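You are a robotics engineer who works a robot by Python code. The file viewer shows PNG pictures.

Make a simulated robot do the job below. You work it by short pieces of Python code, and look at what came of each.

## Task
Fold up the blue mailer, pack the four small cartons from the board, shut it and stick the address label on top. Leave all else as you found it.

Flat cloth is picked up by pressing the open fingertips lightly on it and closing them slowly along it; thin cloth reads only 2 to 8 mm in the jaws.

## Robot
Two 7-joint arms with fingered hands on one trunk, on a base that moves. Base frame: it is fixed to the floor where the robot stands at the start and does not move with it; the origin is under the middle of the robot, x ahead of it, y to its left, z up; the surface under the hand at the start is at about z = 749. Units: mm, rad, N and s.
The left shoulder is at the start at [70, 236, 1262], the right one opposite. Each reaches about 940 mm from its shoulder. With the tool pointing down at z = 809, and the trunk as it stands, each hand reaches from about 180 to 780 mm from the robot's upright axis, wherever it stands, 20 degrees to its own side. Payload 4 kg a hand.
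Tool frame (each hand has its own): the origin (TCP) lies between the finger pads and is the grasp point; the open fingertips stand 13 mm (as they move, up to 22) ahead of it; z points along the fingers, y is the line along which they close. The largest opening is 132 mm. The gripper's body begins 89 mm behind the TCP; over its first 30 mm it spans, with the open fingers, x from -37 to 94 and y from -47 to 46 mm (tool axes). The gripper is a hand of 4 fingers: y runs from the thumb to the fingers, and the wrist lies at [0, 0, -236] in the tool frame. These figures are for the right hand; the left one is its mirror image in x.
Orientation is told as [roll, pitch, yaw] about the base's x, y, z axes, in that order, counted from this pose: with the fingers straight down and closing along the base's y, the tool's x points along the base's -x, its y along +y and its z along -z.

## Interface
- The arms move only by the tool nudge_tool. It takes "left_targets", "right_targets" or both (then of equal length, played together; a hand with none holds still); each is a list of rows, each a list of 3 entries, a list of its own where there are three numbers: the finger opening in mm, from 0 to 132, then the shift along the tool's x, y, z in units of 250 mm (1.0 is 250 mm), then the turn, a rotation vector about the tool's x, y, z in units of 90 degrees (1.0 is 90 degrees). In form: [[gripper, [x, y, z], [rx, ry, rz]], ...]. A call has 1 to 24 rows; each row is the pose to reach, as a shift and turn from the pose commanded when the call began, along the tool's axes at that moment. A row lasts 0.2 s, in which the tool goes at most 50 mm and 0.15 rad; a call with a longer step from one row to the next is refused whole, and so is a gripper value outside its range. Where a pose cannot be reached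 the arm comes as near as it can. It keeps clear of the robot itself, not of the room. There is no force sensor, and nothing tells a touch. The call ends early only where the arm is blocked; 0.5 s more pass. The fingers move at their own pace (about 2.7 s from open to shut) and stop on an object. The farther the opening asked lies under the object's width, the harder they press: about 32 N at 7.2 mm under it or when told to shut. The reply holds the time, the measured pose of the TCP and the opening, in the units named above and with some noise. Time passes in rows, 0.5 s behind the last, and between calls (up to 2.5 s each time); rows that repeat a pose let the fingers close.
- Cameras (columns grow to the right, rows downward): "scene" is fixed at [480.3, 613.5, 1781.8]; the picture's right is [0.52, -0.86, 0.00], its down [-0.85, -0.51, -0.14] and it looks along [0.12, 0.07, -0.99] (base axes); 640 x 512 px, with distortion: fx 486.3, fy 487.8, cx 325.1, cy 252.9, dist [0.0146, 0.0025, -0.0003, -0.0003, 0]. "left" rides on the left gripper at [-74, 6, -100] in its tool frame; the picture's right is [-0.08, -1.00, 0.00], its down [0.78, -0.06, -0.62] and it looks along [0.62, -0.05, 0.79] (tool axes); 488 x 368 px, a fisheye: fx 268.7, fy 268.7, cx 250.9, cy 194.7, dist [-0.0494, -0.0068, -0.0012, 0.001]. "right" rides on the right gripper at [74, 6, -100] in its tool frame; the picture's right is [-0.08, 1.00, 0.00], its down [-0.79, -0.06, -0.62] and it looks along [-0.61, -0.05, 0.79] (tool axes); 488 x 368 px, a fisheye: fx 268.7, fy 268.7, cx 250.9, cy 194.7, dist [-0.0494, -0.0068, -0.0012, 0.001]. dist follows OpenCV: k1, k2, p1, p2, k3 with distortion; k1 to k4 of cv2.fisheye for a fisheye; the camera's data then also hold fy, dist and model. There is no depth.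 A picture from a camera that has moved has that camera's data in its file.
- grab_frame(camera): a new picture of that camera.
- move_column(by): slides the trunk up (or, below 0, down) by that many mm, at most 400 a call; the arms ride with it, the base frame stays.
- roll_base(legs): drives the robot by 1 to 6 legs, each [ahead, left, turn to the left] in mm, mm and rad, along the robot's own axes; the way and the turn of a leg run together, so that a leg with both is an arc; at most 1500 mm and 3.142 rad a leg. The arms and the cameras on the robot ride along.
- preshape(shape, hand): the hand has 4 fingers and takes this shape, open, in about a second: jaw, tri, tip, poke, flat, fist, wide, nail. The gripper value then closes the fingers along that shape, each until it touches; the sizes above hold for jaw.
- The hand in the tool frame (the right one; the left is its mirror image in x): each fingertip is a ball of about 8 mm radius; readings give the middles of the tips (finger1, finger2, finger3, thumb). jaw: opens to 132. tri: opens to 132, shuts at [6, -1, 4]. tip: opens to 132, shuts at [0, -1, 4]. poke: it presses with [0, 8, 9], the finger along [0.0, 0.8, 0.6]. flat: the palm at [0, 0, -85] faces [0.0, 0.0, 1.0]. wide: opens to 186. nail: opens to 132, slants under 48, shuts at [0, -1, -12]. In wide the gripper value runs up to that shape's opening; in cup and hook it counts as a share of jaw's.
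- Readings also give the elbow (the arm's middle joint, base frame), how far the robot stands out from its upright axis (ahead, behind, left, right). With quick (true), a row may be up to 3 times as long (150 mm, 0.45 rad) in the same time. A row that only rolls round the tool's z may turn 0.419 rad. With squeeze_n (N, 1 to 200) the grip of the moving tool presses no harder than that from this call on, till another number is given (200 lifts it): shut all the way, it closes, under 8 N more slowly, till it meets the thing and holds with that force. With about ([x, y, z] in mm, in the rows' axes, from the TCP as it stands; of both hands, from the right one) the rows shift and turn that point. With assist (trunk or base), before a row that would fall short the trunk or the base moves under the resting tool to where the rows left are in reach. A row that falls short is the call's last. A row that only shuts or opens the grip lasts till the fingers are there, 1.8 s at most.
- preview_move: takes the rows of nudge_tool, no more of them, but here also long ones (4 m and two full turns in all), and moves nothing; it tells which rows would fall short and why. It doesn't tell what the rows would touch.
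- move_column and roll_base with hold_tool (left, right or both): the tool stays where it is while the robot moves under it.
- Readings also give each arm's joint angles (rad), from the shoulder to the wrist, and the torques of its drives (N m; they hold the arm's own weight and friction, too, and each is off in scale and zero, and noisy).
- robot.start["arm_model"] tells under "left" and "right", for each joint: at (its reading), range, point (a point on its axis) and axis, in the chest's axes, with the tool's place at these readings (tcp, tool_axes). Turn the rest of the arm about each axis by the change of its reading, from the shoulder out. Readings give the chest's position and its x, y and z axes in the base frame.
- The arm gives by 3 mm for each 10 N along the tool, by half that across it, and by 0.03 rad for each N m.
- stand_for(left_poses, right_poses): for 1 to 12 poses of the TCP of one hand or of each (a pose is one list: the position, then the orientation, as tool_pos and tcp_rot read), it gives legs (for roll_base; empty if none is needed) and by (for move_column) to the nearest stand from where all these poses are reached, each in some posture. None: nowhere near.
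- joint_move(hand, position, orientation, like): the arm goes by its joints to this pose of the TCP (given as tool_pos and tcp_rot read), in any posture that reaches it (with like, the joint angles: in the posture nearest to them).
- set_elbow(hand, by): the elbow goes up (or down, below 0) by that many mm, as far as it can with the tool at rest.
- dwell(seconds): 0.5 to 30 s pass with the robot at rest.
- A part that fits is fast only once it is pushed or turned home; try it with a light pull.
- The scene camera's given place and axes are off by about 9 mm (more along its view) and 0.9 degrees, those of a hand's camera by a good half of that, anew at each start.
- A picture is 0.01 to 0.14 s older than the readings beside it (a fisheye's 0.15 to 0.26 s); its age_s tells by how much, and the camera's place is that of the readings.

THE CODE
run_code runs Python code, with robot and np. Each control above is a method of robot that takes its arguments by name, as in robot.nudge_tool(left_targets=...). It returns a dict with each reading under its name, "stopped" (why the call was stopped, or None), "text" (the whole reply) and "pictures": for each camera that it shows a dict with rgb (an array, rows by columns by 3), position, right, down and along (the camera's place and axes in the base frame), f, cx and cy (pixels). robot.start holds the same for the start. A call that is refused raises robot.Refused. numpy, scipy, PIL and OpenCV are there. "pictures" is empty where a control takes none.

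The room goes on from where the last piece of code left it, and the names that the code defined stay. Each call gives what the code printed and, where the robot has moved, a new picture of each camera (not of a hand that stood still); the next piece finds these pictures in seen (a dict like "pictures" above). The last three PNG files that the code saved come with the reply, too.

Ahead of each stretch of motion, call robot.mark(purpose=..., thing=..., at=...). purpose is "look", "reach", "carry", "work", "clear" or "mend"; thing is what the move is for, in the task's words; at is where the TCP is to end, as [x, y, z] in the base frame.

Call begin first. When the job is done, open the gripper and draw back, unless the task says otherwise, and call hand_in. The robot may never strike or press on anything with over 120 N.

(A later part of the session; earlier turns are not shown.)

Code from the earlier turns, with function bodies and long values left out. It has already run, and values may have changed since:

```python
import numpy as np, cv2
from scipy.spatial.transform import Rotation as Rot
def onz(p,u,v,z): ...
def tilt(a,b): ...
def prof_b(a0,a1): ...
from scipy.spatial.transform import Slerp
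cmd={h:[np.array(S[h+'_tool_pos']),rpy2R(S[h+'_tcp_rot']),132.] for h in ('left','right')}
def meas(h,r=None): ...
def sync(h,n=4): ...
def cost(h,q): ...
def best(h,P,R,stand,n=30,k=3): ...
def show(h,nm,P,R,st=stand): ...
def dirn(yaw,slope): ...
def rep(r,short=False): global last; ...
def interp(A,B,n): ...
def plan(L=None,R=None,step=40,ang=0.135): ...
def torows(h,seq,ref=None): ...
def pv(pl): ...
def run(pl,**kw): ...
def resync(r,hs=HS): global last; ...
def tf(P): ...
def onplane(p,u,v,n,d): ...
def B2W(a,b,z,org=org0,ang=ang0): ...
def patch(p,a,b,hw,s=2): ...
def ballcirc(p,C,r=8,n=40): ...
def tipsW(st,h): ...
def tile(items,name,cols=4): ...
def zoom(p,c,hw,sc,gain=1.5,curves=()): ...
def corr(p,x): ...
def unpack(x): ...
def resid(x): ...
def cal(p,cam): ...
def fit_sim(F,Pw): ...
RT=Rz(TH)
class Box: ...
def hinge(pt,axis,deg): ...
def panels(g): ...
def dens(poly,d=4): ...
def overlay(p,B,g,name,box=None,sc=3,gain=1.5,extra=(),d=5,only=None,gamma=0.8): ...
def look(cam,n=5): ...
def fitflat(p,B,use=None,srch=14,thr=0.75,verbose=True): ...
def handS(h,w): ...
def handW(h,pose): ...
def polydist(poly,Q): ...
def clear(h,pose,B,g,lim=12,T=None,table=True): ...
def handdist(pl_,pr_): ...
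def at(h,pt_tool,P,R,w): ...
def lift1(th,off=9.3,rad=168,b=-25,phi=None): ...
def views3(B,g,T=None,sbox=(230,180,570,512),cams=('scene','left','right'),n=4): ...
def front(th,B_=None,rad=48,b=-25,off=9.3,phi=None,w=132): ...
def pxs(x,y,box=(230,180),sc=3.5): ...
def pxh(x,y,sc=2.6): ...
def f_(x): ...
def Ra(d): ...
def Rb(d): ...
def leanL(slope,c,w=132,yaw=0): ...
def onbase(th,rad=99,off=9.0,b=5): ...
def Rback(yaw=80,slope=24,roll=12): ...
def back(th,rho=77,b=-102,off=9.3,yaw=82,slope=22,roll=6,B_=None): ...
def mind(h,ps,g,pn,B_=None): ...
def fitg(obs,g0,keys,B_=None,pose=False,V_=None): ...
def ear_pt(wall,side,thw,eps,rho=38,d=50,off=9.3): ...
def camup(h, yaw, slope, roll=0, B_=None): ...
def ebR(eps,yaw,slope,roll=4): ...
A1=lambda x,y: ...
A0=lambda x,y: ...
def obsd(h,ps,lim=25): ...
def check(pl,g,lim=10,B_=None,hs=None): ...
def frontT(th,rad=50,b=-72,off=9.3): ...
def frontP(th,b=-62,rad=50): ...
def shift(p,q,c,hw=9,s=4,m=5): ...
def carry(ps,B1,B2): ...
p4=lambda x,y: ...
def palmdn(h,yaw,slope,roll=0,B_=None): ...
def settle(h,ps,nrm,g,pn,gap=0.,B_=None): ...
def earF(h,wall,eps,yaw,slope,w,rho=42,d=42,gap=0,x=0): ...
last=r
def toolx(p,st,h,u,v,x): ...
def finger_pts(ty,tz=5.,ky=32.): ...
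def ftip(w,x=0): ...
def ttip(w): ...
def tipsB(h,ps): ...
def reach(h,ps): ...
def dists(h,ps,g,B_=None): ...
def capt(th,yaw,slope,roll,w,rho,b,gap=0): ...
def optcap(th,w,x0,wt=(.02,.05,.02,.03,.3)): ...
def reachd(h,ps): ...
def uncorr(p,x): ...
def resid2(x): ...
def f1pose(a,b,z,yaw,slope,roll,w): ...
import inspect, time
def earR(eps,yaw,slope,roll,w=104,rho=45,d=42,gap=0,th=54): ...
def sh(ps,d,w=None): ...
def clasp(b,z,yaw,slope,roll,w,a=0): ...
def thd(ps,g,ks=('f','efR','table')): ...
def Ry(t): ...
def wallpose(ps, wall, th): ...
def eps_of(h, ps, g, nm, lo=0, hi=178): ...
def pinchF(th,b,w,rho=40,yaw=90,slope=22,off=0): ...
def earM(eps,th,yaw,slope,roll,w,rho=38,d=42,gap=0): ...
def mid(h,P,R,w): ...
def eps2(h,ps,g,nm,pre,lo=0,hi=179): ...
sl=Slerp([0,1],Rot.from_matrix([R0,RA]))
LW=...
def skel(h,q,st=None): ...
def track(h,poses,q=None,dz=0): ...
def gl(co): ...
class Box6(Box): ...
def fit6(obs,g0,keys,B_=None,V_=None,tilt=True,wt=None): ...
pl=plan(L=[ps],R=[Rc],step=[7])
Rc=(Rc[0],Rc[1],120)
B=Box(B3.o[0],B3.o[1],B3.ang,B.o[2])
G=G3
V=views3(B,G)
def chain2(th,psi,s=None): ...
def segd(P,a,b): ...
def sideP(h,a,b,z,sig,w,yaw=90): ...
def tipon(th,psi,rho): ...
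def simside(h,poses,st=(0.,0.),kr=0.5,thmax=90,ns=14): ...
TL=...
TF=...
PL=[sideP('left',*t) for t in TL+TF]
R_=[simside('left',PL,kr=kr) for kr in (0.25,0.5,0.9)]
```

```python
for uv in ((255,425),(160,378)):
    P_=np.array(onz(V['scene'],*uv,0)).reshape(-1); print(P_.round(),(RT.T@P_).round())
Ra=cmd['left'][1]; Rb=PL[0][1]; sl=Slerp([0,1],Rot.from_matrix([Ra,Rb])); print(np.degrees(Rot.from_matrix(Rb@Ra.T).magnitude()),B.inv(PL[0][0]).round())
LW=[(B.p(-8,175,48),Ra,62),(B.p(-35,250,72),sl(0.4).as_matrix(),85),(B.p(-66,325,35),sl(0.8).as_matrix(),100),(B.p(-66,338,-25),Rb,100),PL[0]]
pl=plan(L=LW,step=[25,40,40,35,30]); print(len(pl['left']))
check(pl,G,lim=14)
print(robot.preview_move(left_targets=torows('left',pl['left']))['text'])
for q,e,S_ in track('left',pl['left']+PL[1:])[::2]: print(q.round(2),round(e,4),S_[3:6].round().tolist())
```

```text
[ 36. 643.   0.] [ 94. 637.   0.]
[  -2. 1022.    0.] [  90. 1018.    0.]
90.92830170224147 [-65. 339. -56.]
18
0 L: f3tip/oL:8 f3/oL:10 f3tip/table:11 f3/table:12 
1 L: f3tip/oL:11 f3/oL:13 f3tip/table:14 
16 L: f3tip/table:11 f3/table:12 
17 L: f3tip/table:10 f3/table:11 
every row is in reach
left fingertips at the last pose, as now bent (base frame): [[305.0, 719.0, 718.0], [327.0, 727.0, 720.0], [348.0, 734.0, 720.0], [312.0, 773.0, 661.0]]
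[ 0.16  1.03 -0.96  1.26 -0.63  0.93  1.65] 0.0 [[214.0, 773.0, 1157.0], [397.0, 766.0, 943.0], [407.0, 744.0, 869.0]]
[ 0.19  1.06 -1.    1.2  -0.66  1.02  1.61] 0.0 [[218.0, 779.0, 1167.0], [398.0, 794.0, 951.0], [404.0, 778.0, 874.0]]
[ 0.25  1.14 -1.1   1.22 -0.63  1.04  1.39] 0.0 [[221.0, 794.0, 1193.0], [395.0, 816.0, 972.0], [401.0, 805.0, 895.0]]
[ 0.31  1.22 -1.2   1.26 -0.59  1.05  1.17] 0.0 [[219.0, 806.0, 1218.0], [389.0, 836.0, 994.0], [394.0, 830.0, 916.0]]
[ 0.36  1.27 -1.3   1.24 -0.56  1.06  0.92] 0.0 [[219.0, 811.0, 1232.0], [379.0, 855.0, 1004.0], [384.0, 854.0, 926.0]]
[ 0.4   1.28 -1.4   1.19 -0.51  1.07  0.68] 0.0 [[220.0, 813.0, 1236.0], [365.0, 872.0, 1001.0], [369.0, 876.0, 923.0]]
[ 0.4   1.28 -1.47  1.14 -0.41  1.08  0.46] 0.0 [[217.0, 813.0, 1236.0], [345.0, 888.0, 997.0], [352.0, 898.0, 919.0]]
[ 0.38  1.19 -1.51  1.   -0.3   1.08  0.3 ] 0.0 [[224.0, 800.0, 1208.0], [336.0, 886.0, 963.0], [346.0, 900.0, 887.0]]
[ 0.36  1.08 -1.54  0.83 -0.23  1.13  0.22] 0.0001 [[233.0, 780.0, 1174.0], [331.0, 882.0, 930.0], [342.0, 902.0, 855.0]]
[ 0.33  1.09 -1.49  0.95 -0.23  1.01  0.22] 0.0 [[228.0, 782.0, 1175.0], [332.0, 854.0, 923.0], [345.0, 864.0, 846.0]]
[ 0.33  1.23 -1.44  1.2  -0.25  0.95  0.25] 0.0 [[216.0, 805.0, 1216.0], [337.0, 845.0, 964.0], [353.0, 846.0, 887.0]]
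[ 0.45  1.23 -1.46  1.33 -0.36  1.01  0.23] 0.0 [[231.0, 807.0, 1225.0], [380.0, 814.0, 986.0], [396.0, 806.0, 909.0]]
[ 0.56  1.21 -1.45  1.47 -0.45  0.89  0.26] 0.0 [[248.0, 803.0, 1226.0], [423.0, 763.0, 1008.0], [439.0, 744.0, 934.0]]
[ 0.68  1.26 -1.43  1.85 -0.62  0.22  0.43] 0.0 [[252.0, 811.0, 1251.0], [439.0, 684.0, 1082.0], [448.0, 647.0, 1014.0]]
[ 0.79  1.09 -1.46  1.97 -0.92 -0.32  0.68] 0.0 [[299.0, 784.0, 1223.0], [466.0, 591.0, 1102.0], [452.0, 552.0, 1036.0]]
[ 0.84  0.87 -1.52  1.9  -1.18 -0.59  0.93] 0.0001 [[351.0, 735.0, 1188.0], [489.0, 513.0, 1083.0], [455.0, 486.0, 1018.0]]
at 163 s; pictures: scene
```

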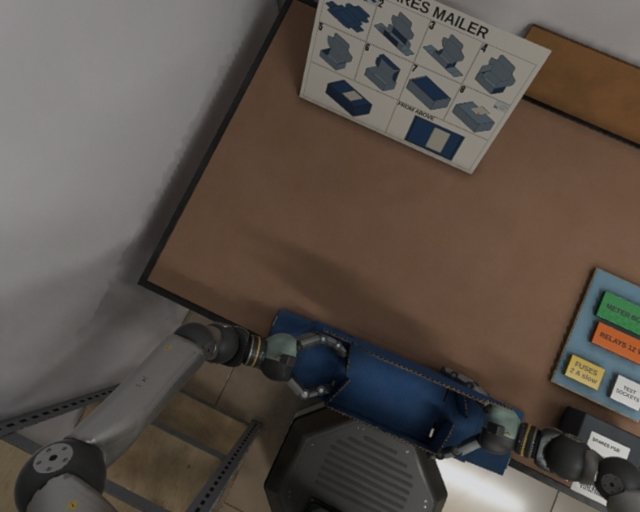

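```python
robot.mark(purpose='reach',thing='left side wall of the mailer',at=PL[0][0].round().tolist())
r=run({'left':pl['left'][:9]})
ev=(RT.T@np.array(r['left_elbow']))[0]; print('elbow v',ev)
if ev>195 and not r['stopped']:
    r=run({'left':pl['left'][9:]}); print('elbow v',(RT.T@np.array(r['left_elbow']))[0])
print(B.inv(tipsW(r,'right')).round().tolist(), B.inv(tipsW(r,'left')).round().tolist())
V=views3(B,G)
```

```text
t 165.2 stopped None
  >> left joints allow a turn about the tool's z of: [4.712, -2.618]
  left pos [351.3 681.5 814. ] err [ 1.  -0.3  0.1] rot err [ 0.005 -0.004  0.   ] w 83.3 elbow [ 142.  831. 1235.] q [ 0.34  1.27 -1.26  1.26 -0.58  1.05  0.91]
  right pos [453.6 327.5 781.2] err [-0.7  0.2 -0.5] rot err [-0.001  0.003  0.003] w 119.9 elbow [ 329. -114. 1081.] q [ 0.44  0.57 -1.14  1.38 -0.75  0.3   1.74]
elbow v 216.41977258896216
t 167.5 stopped None
  >> left joints allow a turn about the tool's z of: [4.189, -3.316]
  left pos [318.4 752.1 694.8] err [1.5 0.1 1.1] rot err [-0.002  0.001 -0.004] w 97.3 elbow [ 168.  784. 1158.] q [ 0.36  1.01 -1.53  0.72 -0.26  1.16  0.17]
  right pos [453.8 327.6 781.2] err [-0.5  0.3 -0.5] rot err [-0.001  0.003  0.003] w 119.5 elbow [ 329. -114. 1081.] q [ 0.44  0.57 -1.14  1.38 -0.75  0.3   1.74]
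elbow v 237.8165631749067
[[76.0, -80.0, 51.0], [77.0, -90.0, 30.0], [78.0, -102.0, 11.0], [-80.0, -114.0, 34.0]] [[-79.0, 296.0, -12.0], [-56.0, 300.0, -12.0], [-34.0, 304.0, -12.0], [-69.0, 372.0, -104.0]]
at 168 s; pictures: scene, right, left, a.png, b.png, c.png
```

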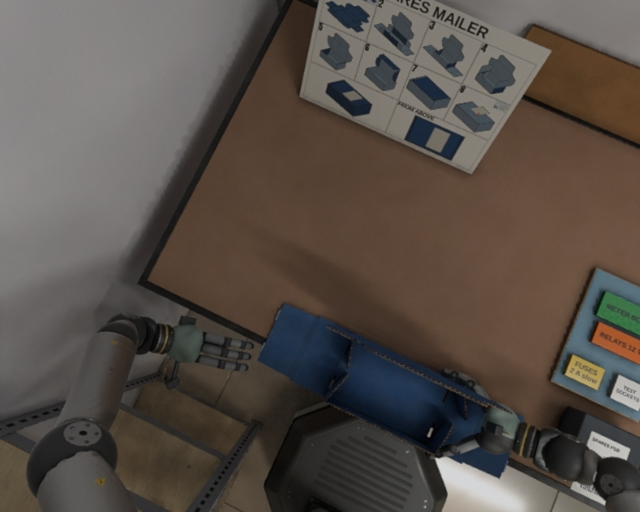

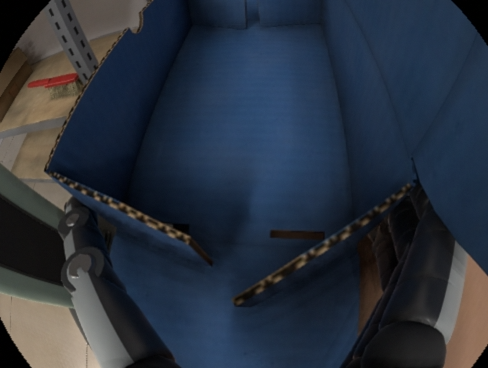

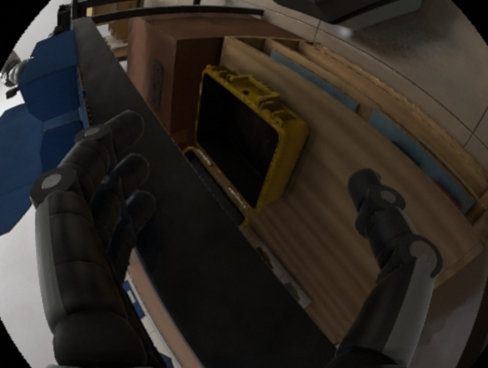

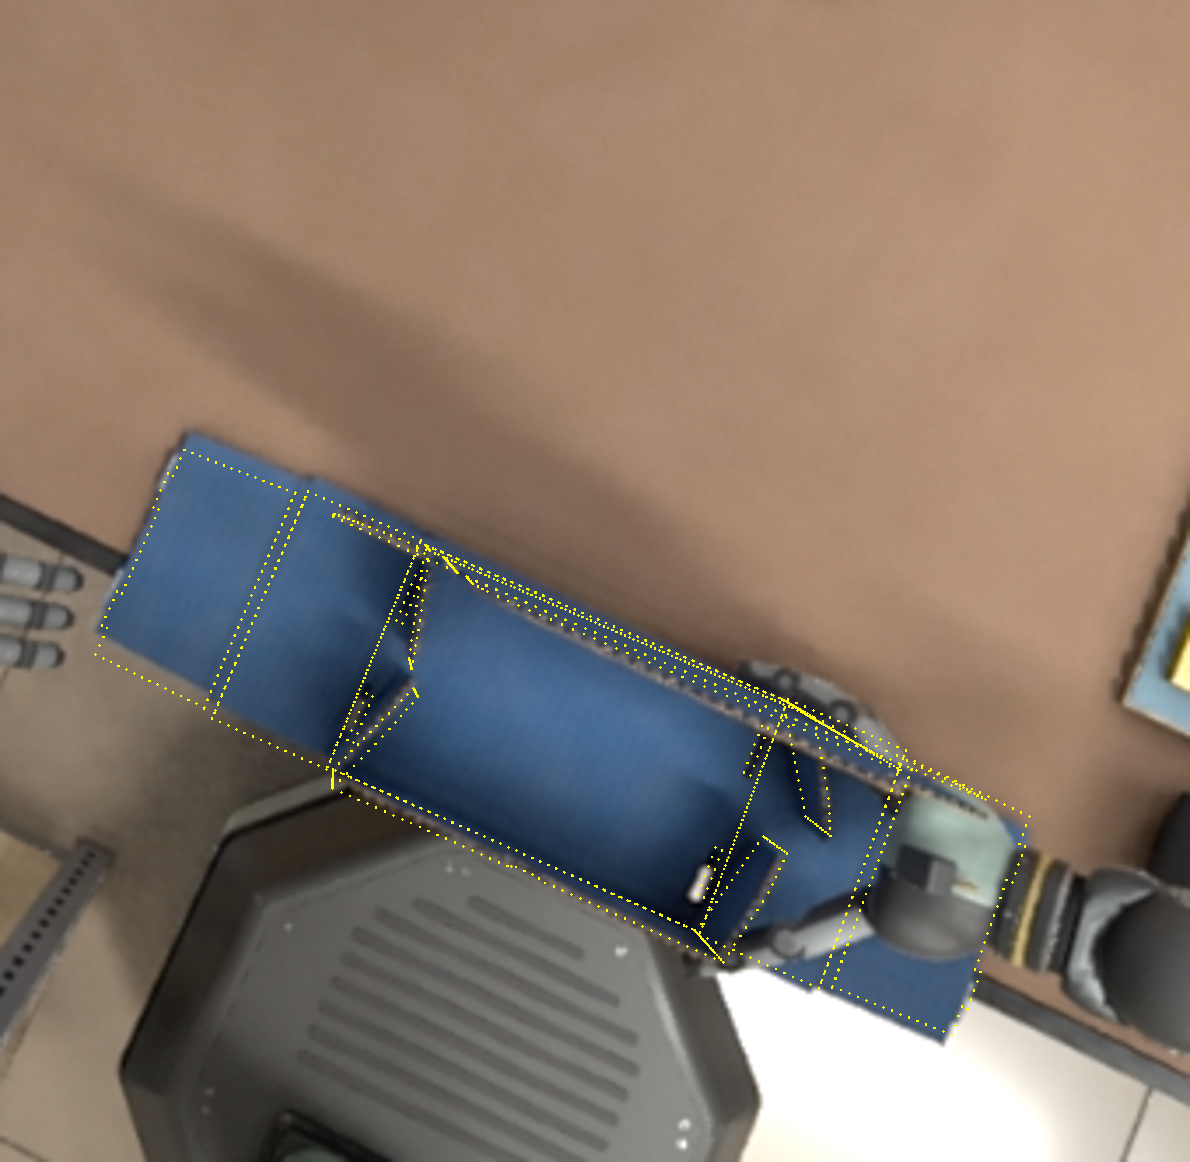

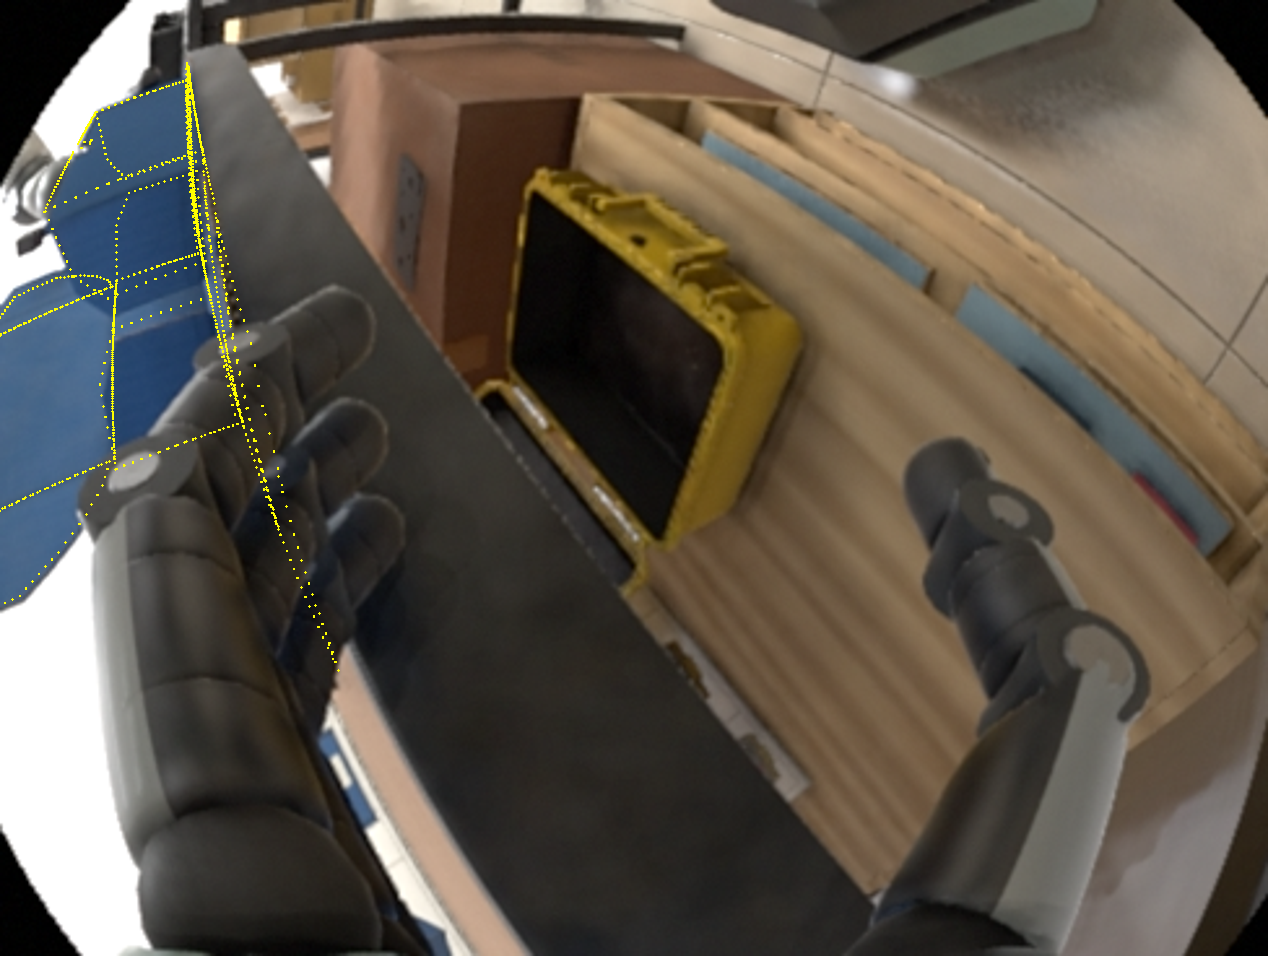

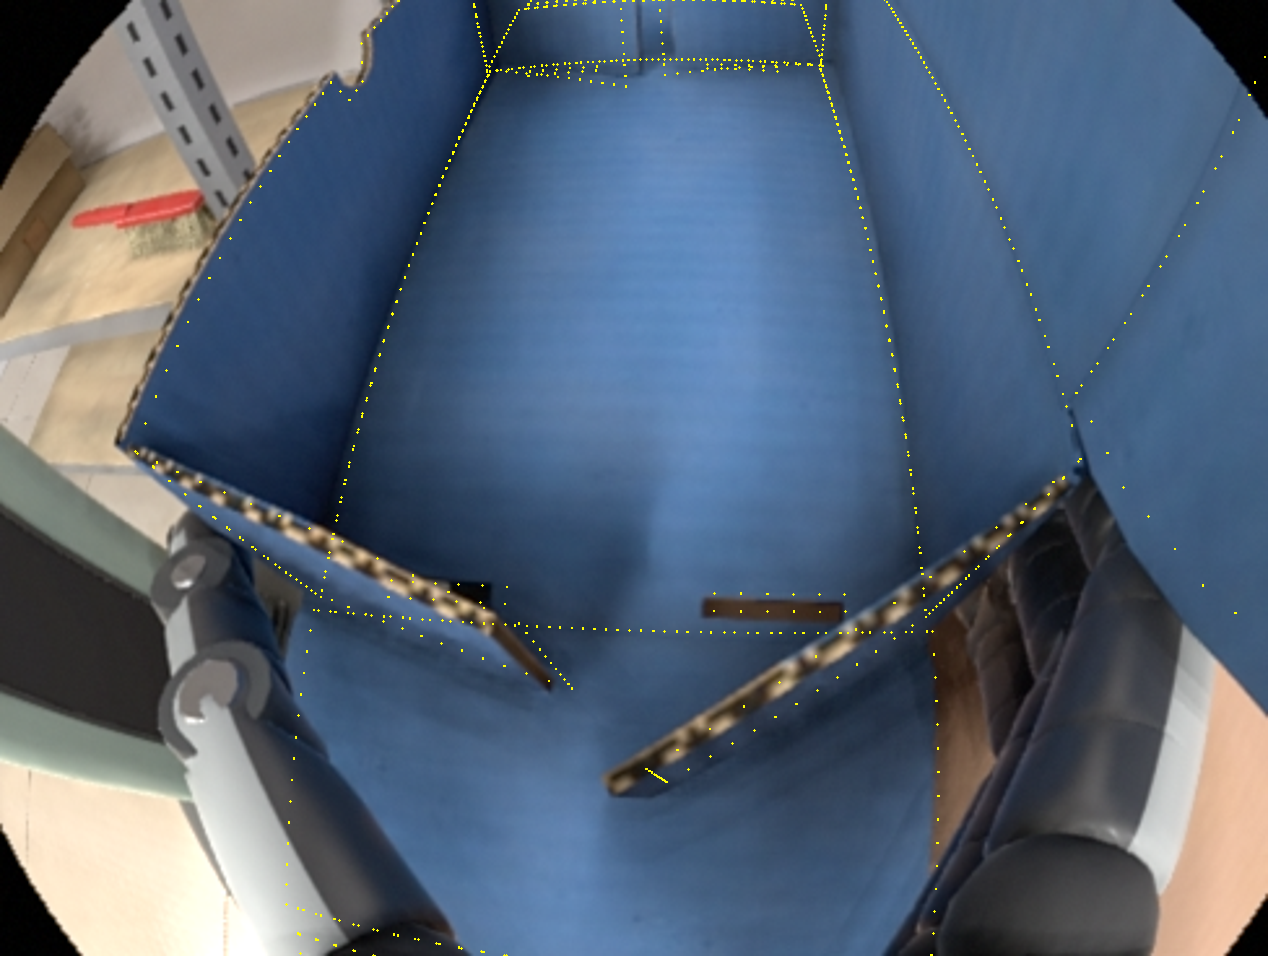

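```python
ob=[('right','slot0R',None,pxh(773,610)),('right','f',7,pxh(117,442)),('right','b',3,pxh(1078,472)),('right','ebR',2,pxh(609,783)),('right','efR',2,pxh(493,622)),('right','efR',1,pxh(550,689)),('right','efL',1,pxh(640,74)),('right','ebL',1,pxh(673,62)),
('scene','iL',2,pxs(188,431)),('scene','iL',11,pxs(99,633)),('scene','iR',11,pxs(944,1043)),('scene','oL',2,pxs(312,477)),('scene','oR',3,pxs(813,992)),('scene','efL',2,pxs(409,677)),('scene','ebL',2,pxs(411,665))]
G2,B2=fit6(ob,G,['f','b','efL','ebL','efR','ebR'])
G3,B3=fit6(ob,G,['f','b','efL','ebL','efR','ebR'],tilt=False)
Bprev=B; B=Box(B3.o[0],B3.o[1],B3.ang,B.o[2]); G=G3
print('box',(RT.T@B.o).round(1),np.degrees(B.ang)-5.18, B.inv(tipsW(last,'right')).round().tolist(),B.inv(tipsW(last,'left')).round().tolist(), last['right_fingertips'])
for b_ in (118,275): 
    e0=RT.T@B.p(0,b_,0); print(b_,'table edge at a=',round((432.5-e0[0])/np.cos(B.ang-np.radians(5.18)),1))
V=views3(B,G,cams=('scene','right'))
```

```text
{'b': 91.1, 'f': 91.7, 'efR': 75.2, 'ebR': 57.1, 'efL': 104.8, 'ebL': 101.7} shift [ 1.5 -0.2  4. ] rot [ 0.72 -0.86 -1.98] 
res [-0.6 -1.8  2.4 -0.3 -0.8 -0.9  0.7 -0.4 -0.7  0.9  2.4 -0.9  2.4 -2.5
  0.9 -0.   3.7  2.2 -0.2  2.4 -0.4  2.   3.   2.3 -0.5  1.9  0.9  1.7
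  0.2 -1.2]
{'b': 90.8, 'f': 90.5, 'efR': 75.0, 'ebR': 57.1, 'efL': 104.6, 'ebL': 101.3} shift [ 1.1 -0.2  0. ] rot [ 0.   -0.   -1.92] 
res [-1.7 -0.3  3.9 -0.6 -3.1  1.4  4.  -2.2 -1.7  0.   1.9 -0.4  2.2  0.2
  0.5  3.6  4.   3.   0.4  2.5 -0.2  2.3  2.9  2.8 -0.6  2.1 -0.5  1.5
 -0.9 -2.7]
box [464.5 384.3 749.3] 0.6286896994098603 [[78.0, -78.0, 51.0], [79.0, -87.0, 30.0], [80.0, -99.0, 11.0], [-78.0, -117.0, 34.0]] [[-90.0, 293.0, -12.0], [-67.0, 298.0, -12.0], [-46.0, 303.0, -12.0], [-83.0, 370.0, -104.0]] [[23.2, 63.8, 4.5], [-0.1, 63.9, 5.5], [-22.8, 63.2, 4.2], [-0.1, -94.8, -8.3]]
118 table edge at a= -30.7
275 table edge at a= -28.9
at 168 s; pictures: a.png, b.png
```

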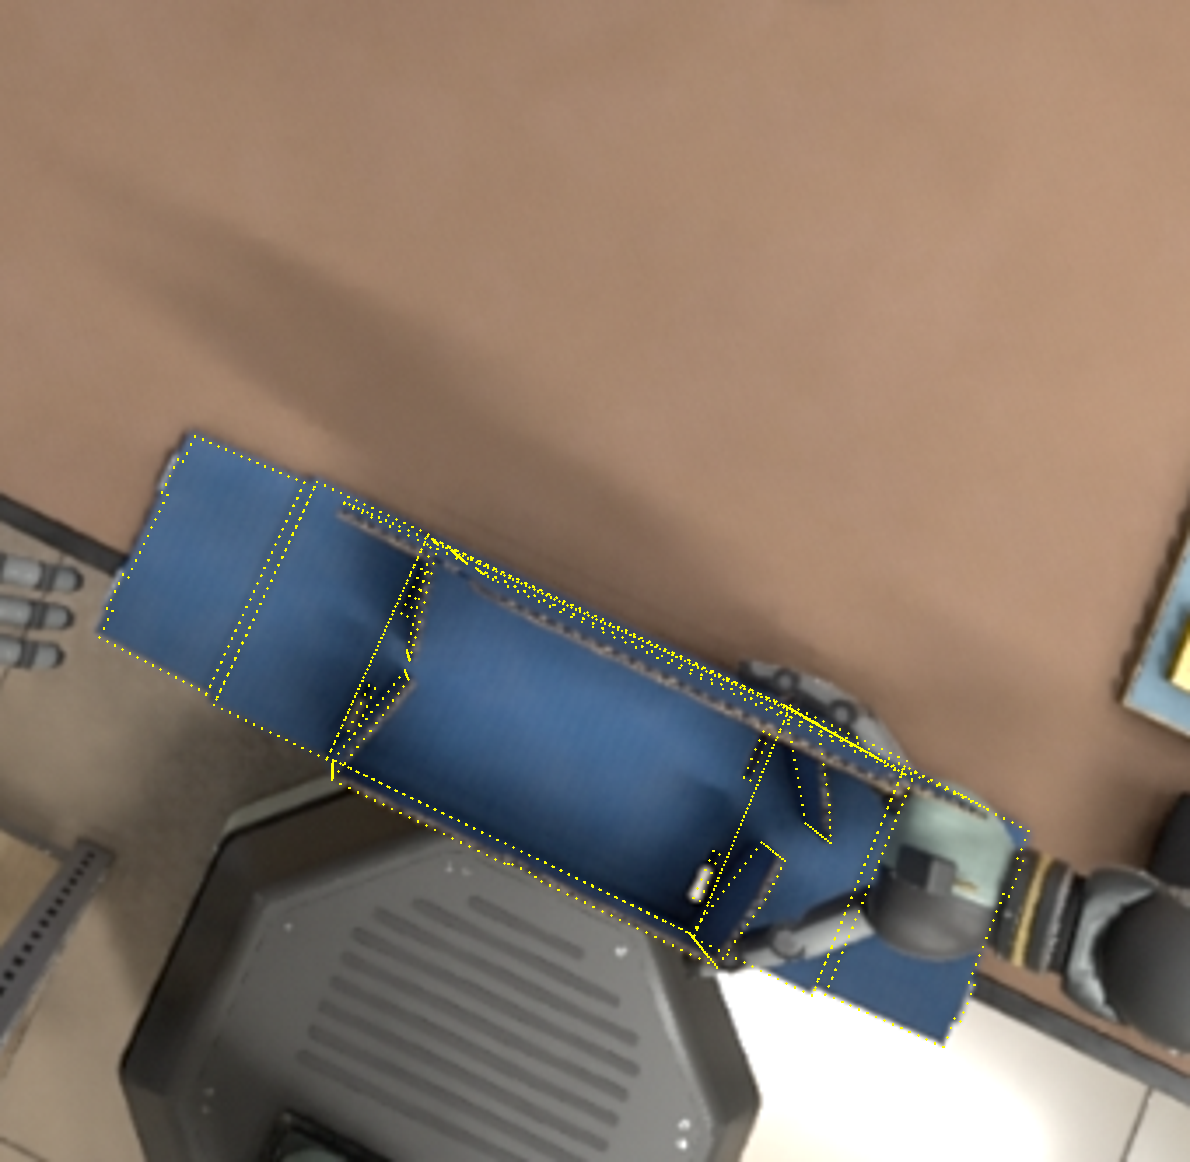

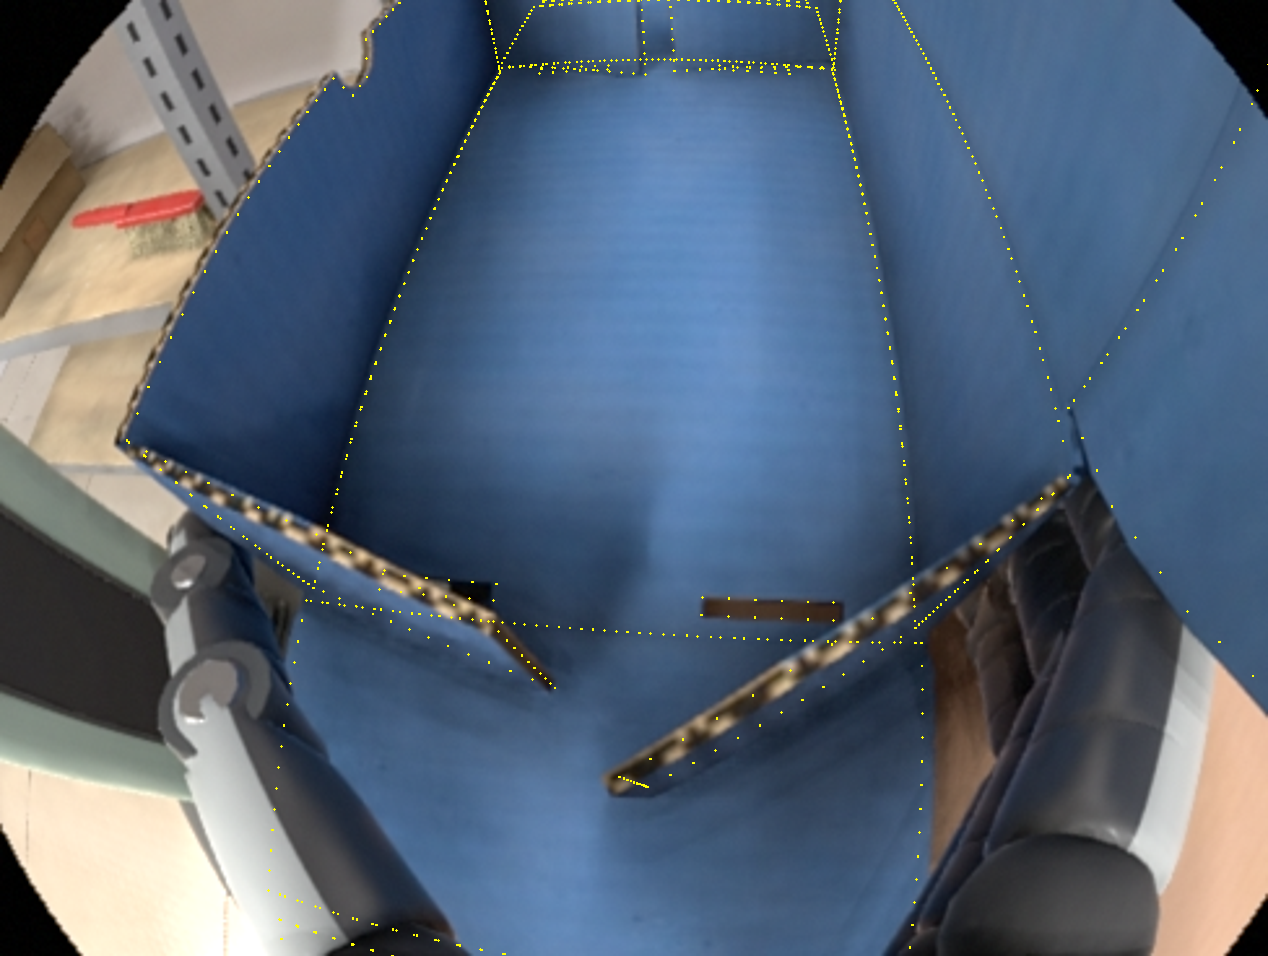

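```python
TL=[(-66,262,-5,38,100,80),(-64,251,22,37,100,80),(-59,239,46,35,96,81),(-48,219,71,31,82,83),(-38,190,92,26,66,86),(-20,158,104,23,50,89),(-8,130,108,25,38,90)]
PL=[sideP('left',*t) for t in TL]
Rc=(Rc[0]+[0,0,-5],Rc[1],120)
pl=plan(L=PL,R=[Rc],step=[14,16,16,18,18,18,16]); print(len(pl['left']),[round(p_[2]) for p_ in pl['left']])
for ps in pl['left']:
    c_=[x_ for x_ in clear('left',ps,B,{**G,'oL':-60},lim=9).split() if 'oL' not in x_]
    if c_: print(c_)
robot.mark(purpose='work',thing='left side wall of the mailer',at=PL[-1][0].round().tolist())
r=run(pl)
print(B.inv(tipsW(r,'right')).round().tolist(), B.inv(tipsW(r,'left')).round().tolist(),r['left_fingertips'])
V=views3(B,{**G,'oL':70,'sL':26,'iL':26})
```

```text
19 [100, 100, 100, 100, 100, 98, 96, 91, 87, 82, 77, 71, 66, 61, 55, 50, 46, 42, 38]
['f3tip/table:9']
['f3tip/table:8', 'f3/table:8']
['f3tip/table:6', 'f3/table:7']
['f3tip/table:8']
t 172.6 stopped None
  >> left joints allow a turn about the tool's z of: [3.665, -3.316]
  >> right joints allow a turn about the tool's z of: [1.745, -5.585]
  left pos [406.4 569.5 833.7] err [ 1.3  0.4 -1.2] rot err [ 0.003 -0.001 -0.005] w 38.2 elbow [ 188.  820. 1225.] q [ 0.63  1.19 -1.52  1.45 -0.48  0.9   0.24]
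  right pos [455.1 328.6 776.9] err [0.8 1.3 0.2] rot err [ 0.004 -0.01   0.002] w 119.3 elbow [ 329. -111. 1080.] q [ 0.44  0.56 -1.14  1.37 -0.74  0.3   1.72]
[[83.0, -75.0, 48.0], [84.0, -86.0, 27.0], [85.0, -97.0, 7.0], [-52.0, -102.0, 24.0]] [[-31.0, 130.0, 107.0], [-7.0, 130.0, 107.0], [17.0, 131.0, 106.0], [-7.0, 156.0, 57.0]] [[-23.9, 27.2, 4.9], [-0.3, 27.0, 4.8], [23.5, 26.5, 4.8], [-0.3, -29.3, 3.1]]
at 173 s; pictures: scene, right, left, a.png, b.png, c.png
```

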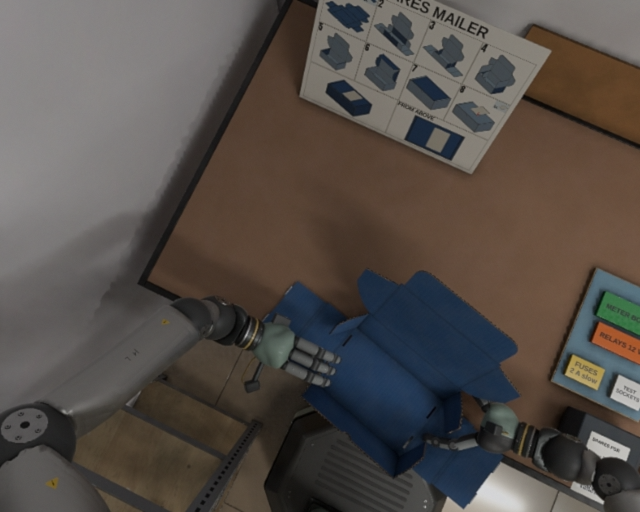

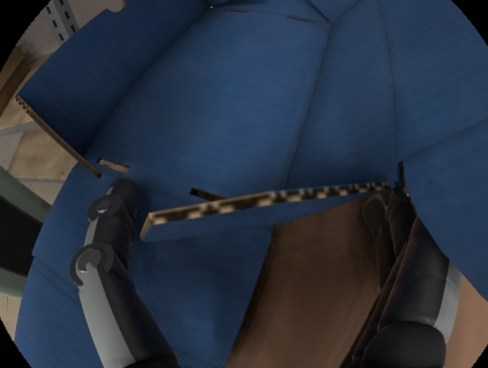

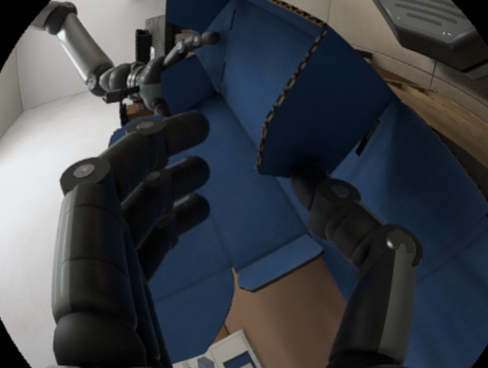

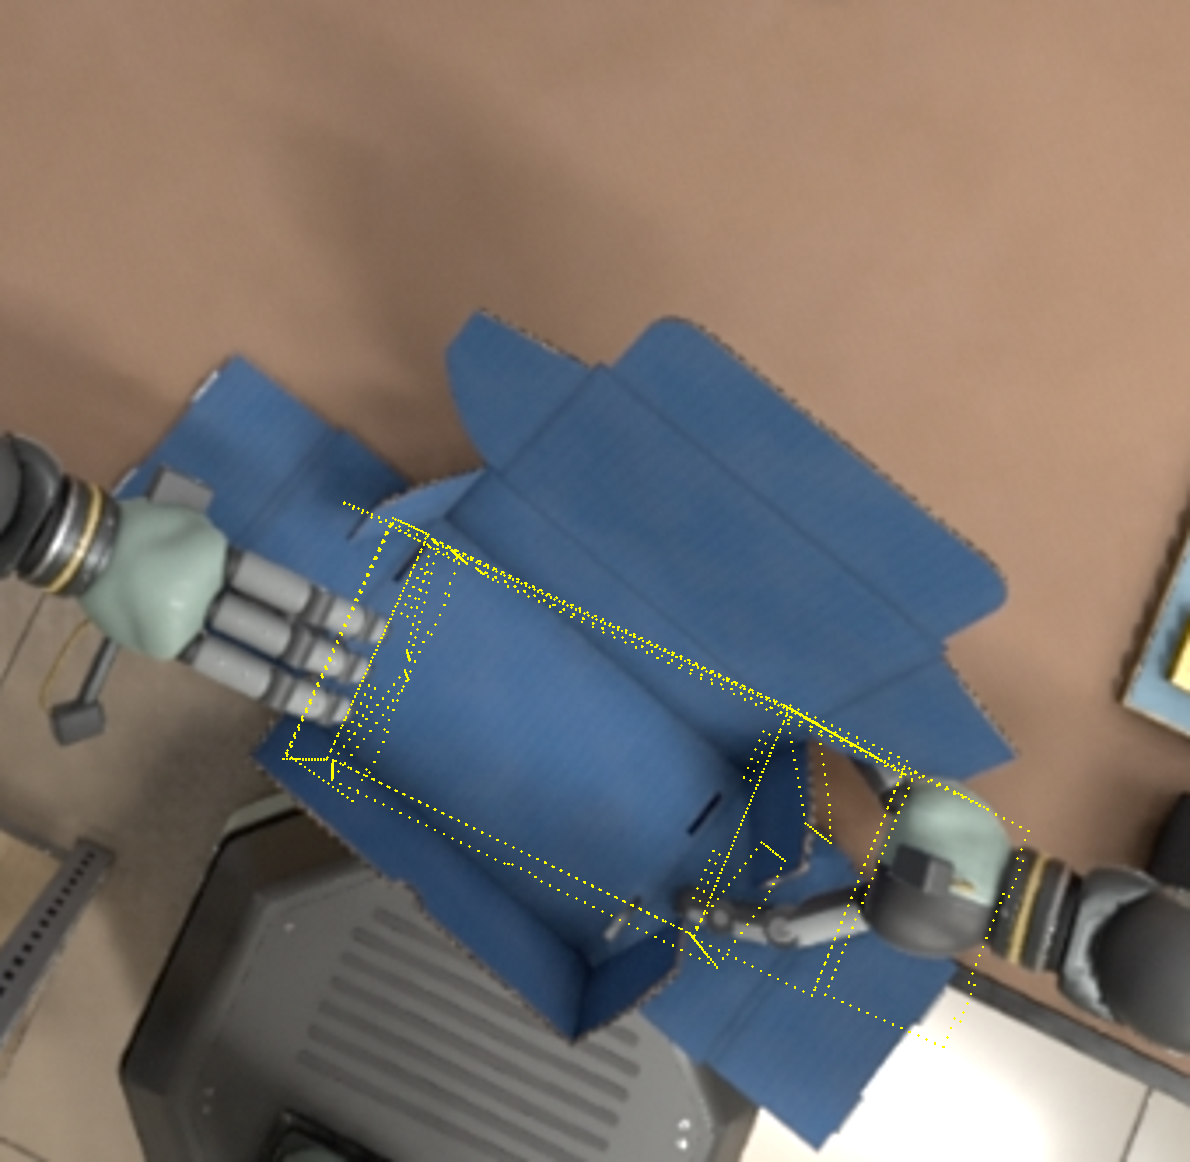

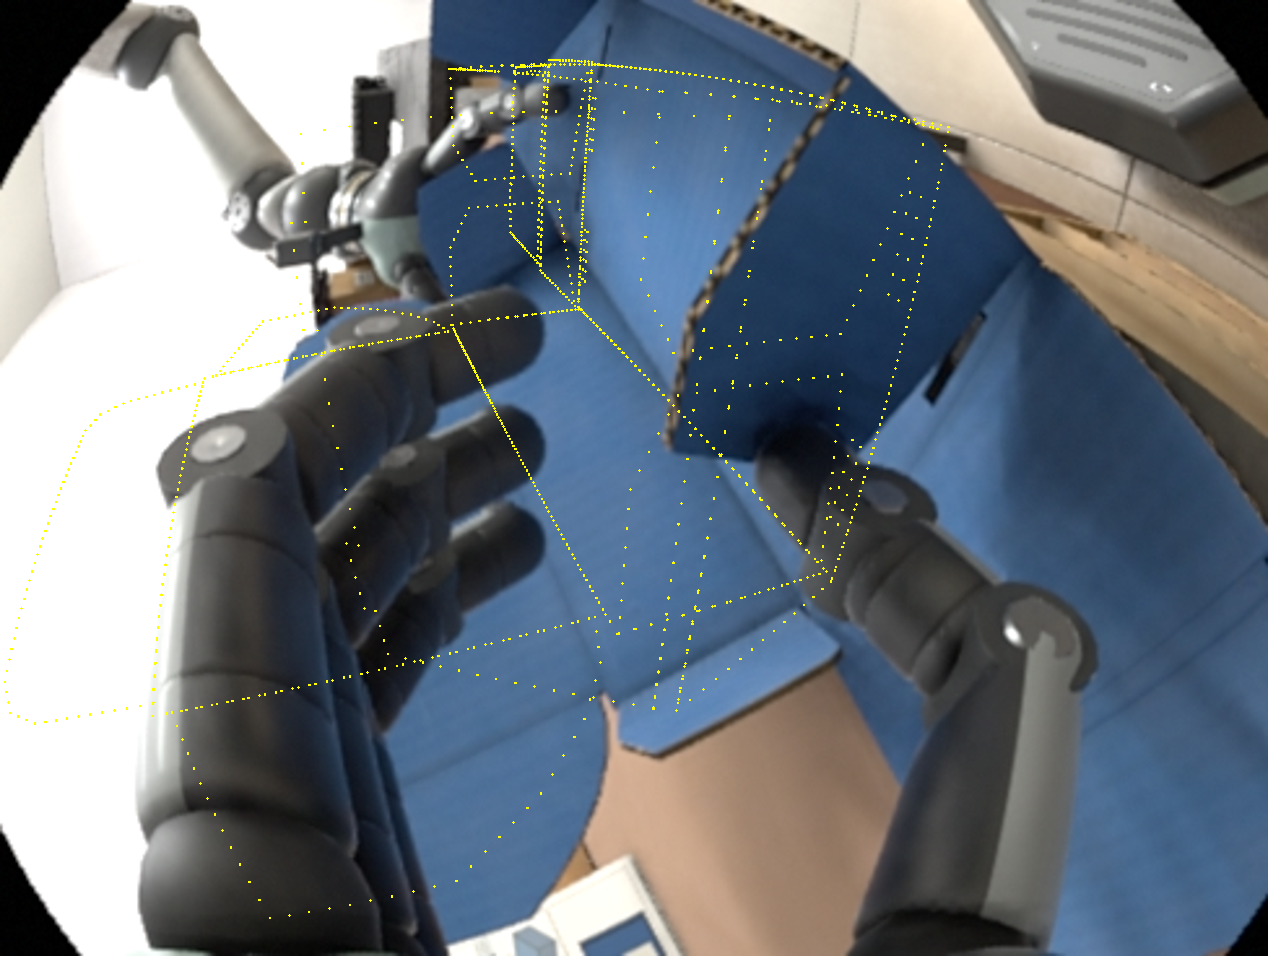

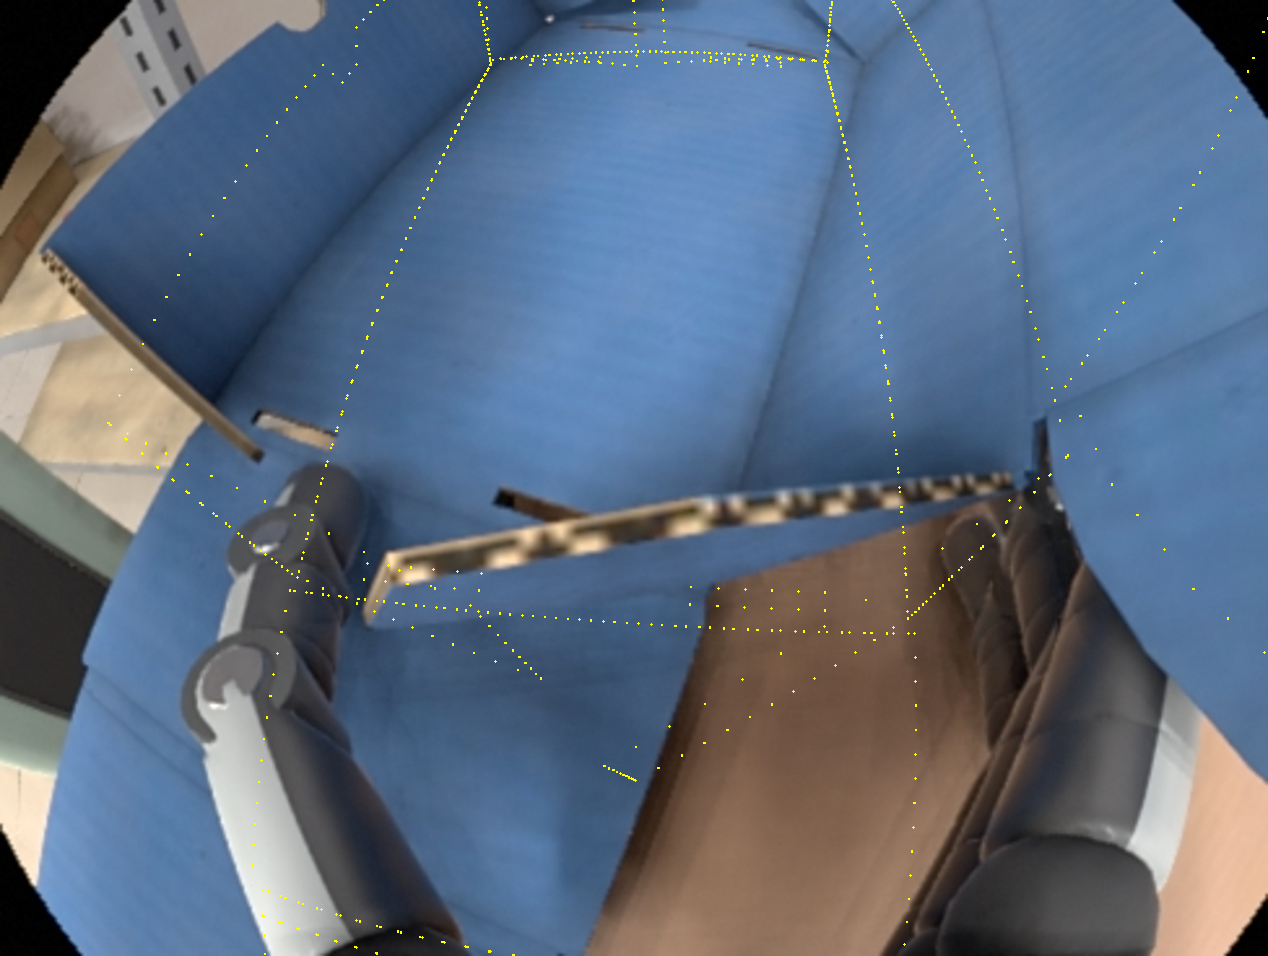

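```python
ob=[('scene','iL',2,pxs(237,356)),('scene','iR',11,pxs(819,1150)),('scene','oR',3,pxs(708,1064)),('scene','f',7,pxs(575,1041)),('scene','f',2,pxs(251,753)),('scene','l',2,pxs(602,366)),('scene','l',3,pxs(944,652)),('scene','slot0R',None,pxs(705,813)),('scene','slot1R',None,pxs(622,922)),('scene','oL',2,pxs(341,431)),('scene','ebL',1,pxs(347,540)),
('right','slot1R',None,pxh(297,430)),('right','ebR',2,pxh(388,565)),('right','ebR',1,pxh(370,625)),('right','b',3,pxh(1020,482)),('right','efR',1,pxh(260,458)),('right','f',7,pxh(42,255)),('right','oR',3,pxh(83,662)),('right','oR',1,pxh(710,587)),
('left','efL',4,pxh(843,68)),('left','efL',2,pxh(668,445)),('left','slot1L',None,pxh(957,357))]
V=views3(B,G)
G2,B2=fit6(ob,{**G,'b':60,'f':66,'efL':70,'ebL':55},['f','b','efL','ebL','efR','ebR'])
print('box',(RT.T@B2.o).round(1),np.degrees(B2.ang)-5.18)
V=views3(B2,G2)
```

```text
{'b': 61.6, 'f': 65.6, 'efR': 74.6, 'ebR': 56.6, 'efL': 87.2, 'ebL': 56.8} shift [-12.3  20.    5.3] rot [ -1.51   0.55 -15.06] 
res [ 4.2  1.   1.1  2.3 -3.1  0.8  1.3  4.   0.8  3.8  0.7  1.   2.7 -0.7
  2.4  1.4  3.9 -1.8  4.9  1.   0.8 -0.3  0.7 -1.3  2.7  0.7  0.1 -2.
 -3.3 -5.   2.6  1.8  1.6 -2.8  3.3 -3.8  0.1  1.9  0.1 -0.9  0.3 -0.2
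 -1.3 -1.5]
box [451.9 404.2 754.6] -14.440404734757392
at 173 s; pictures: a.png, b.png, c.png
```

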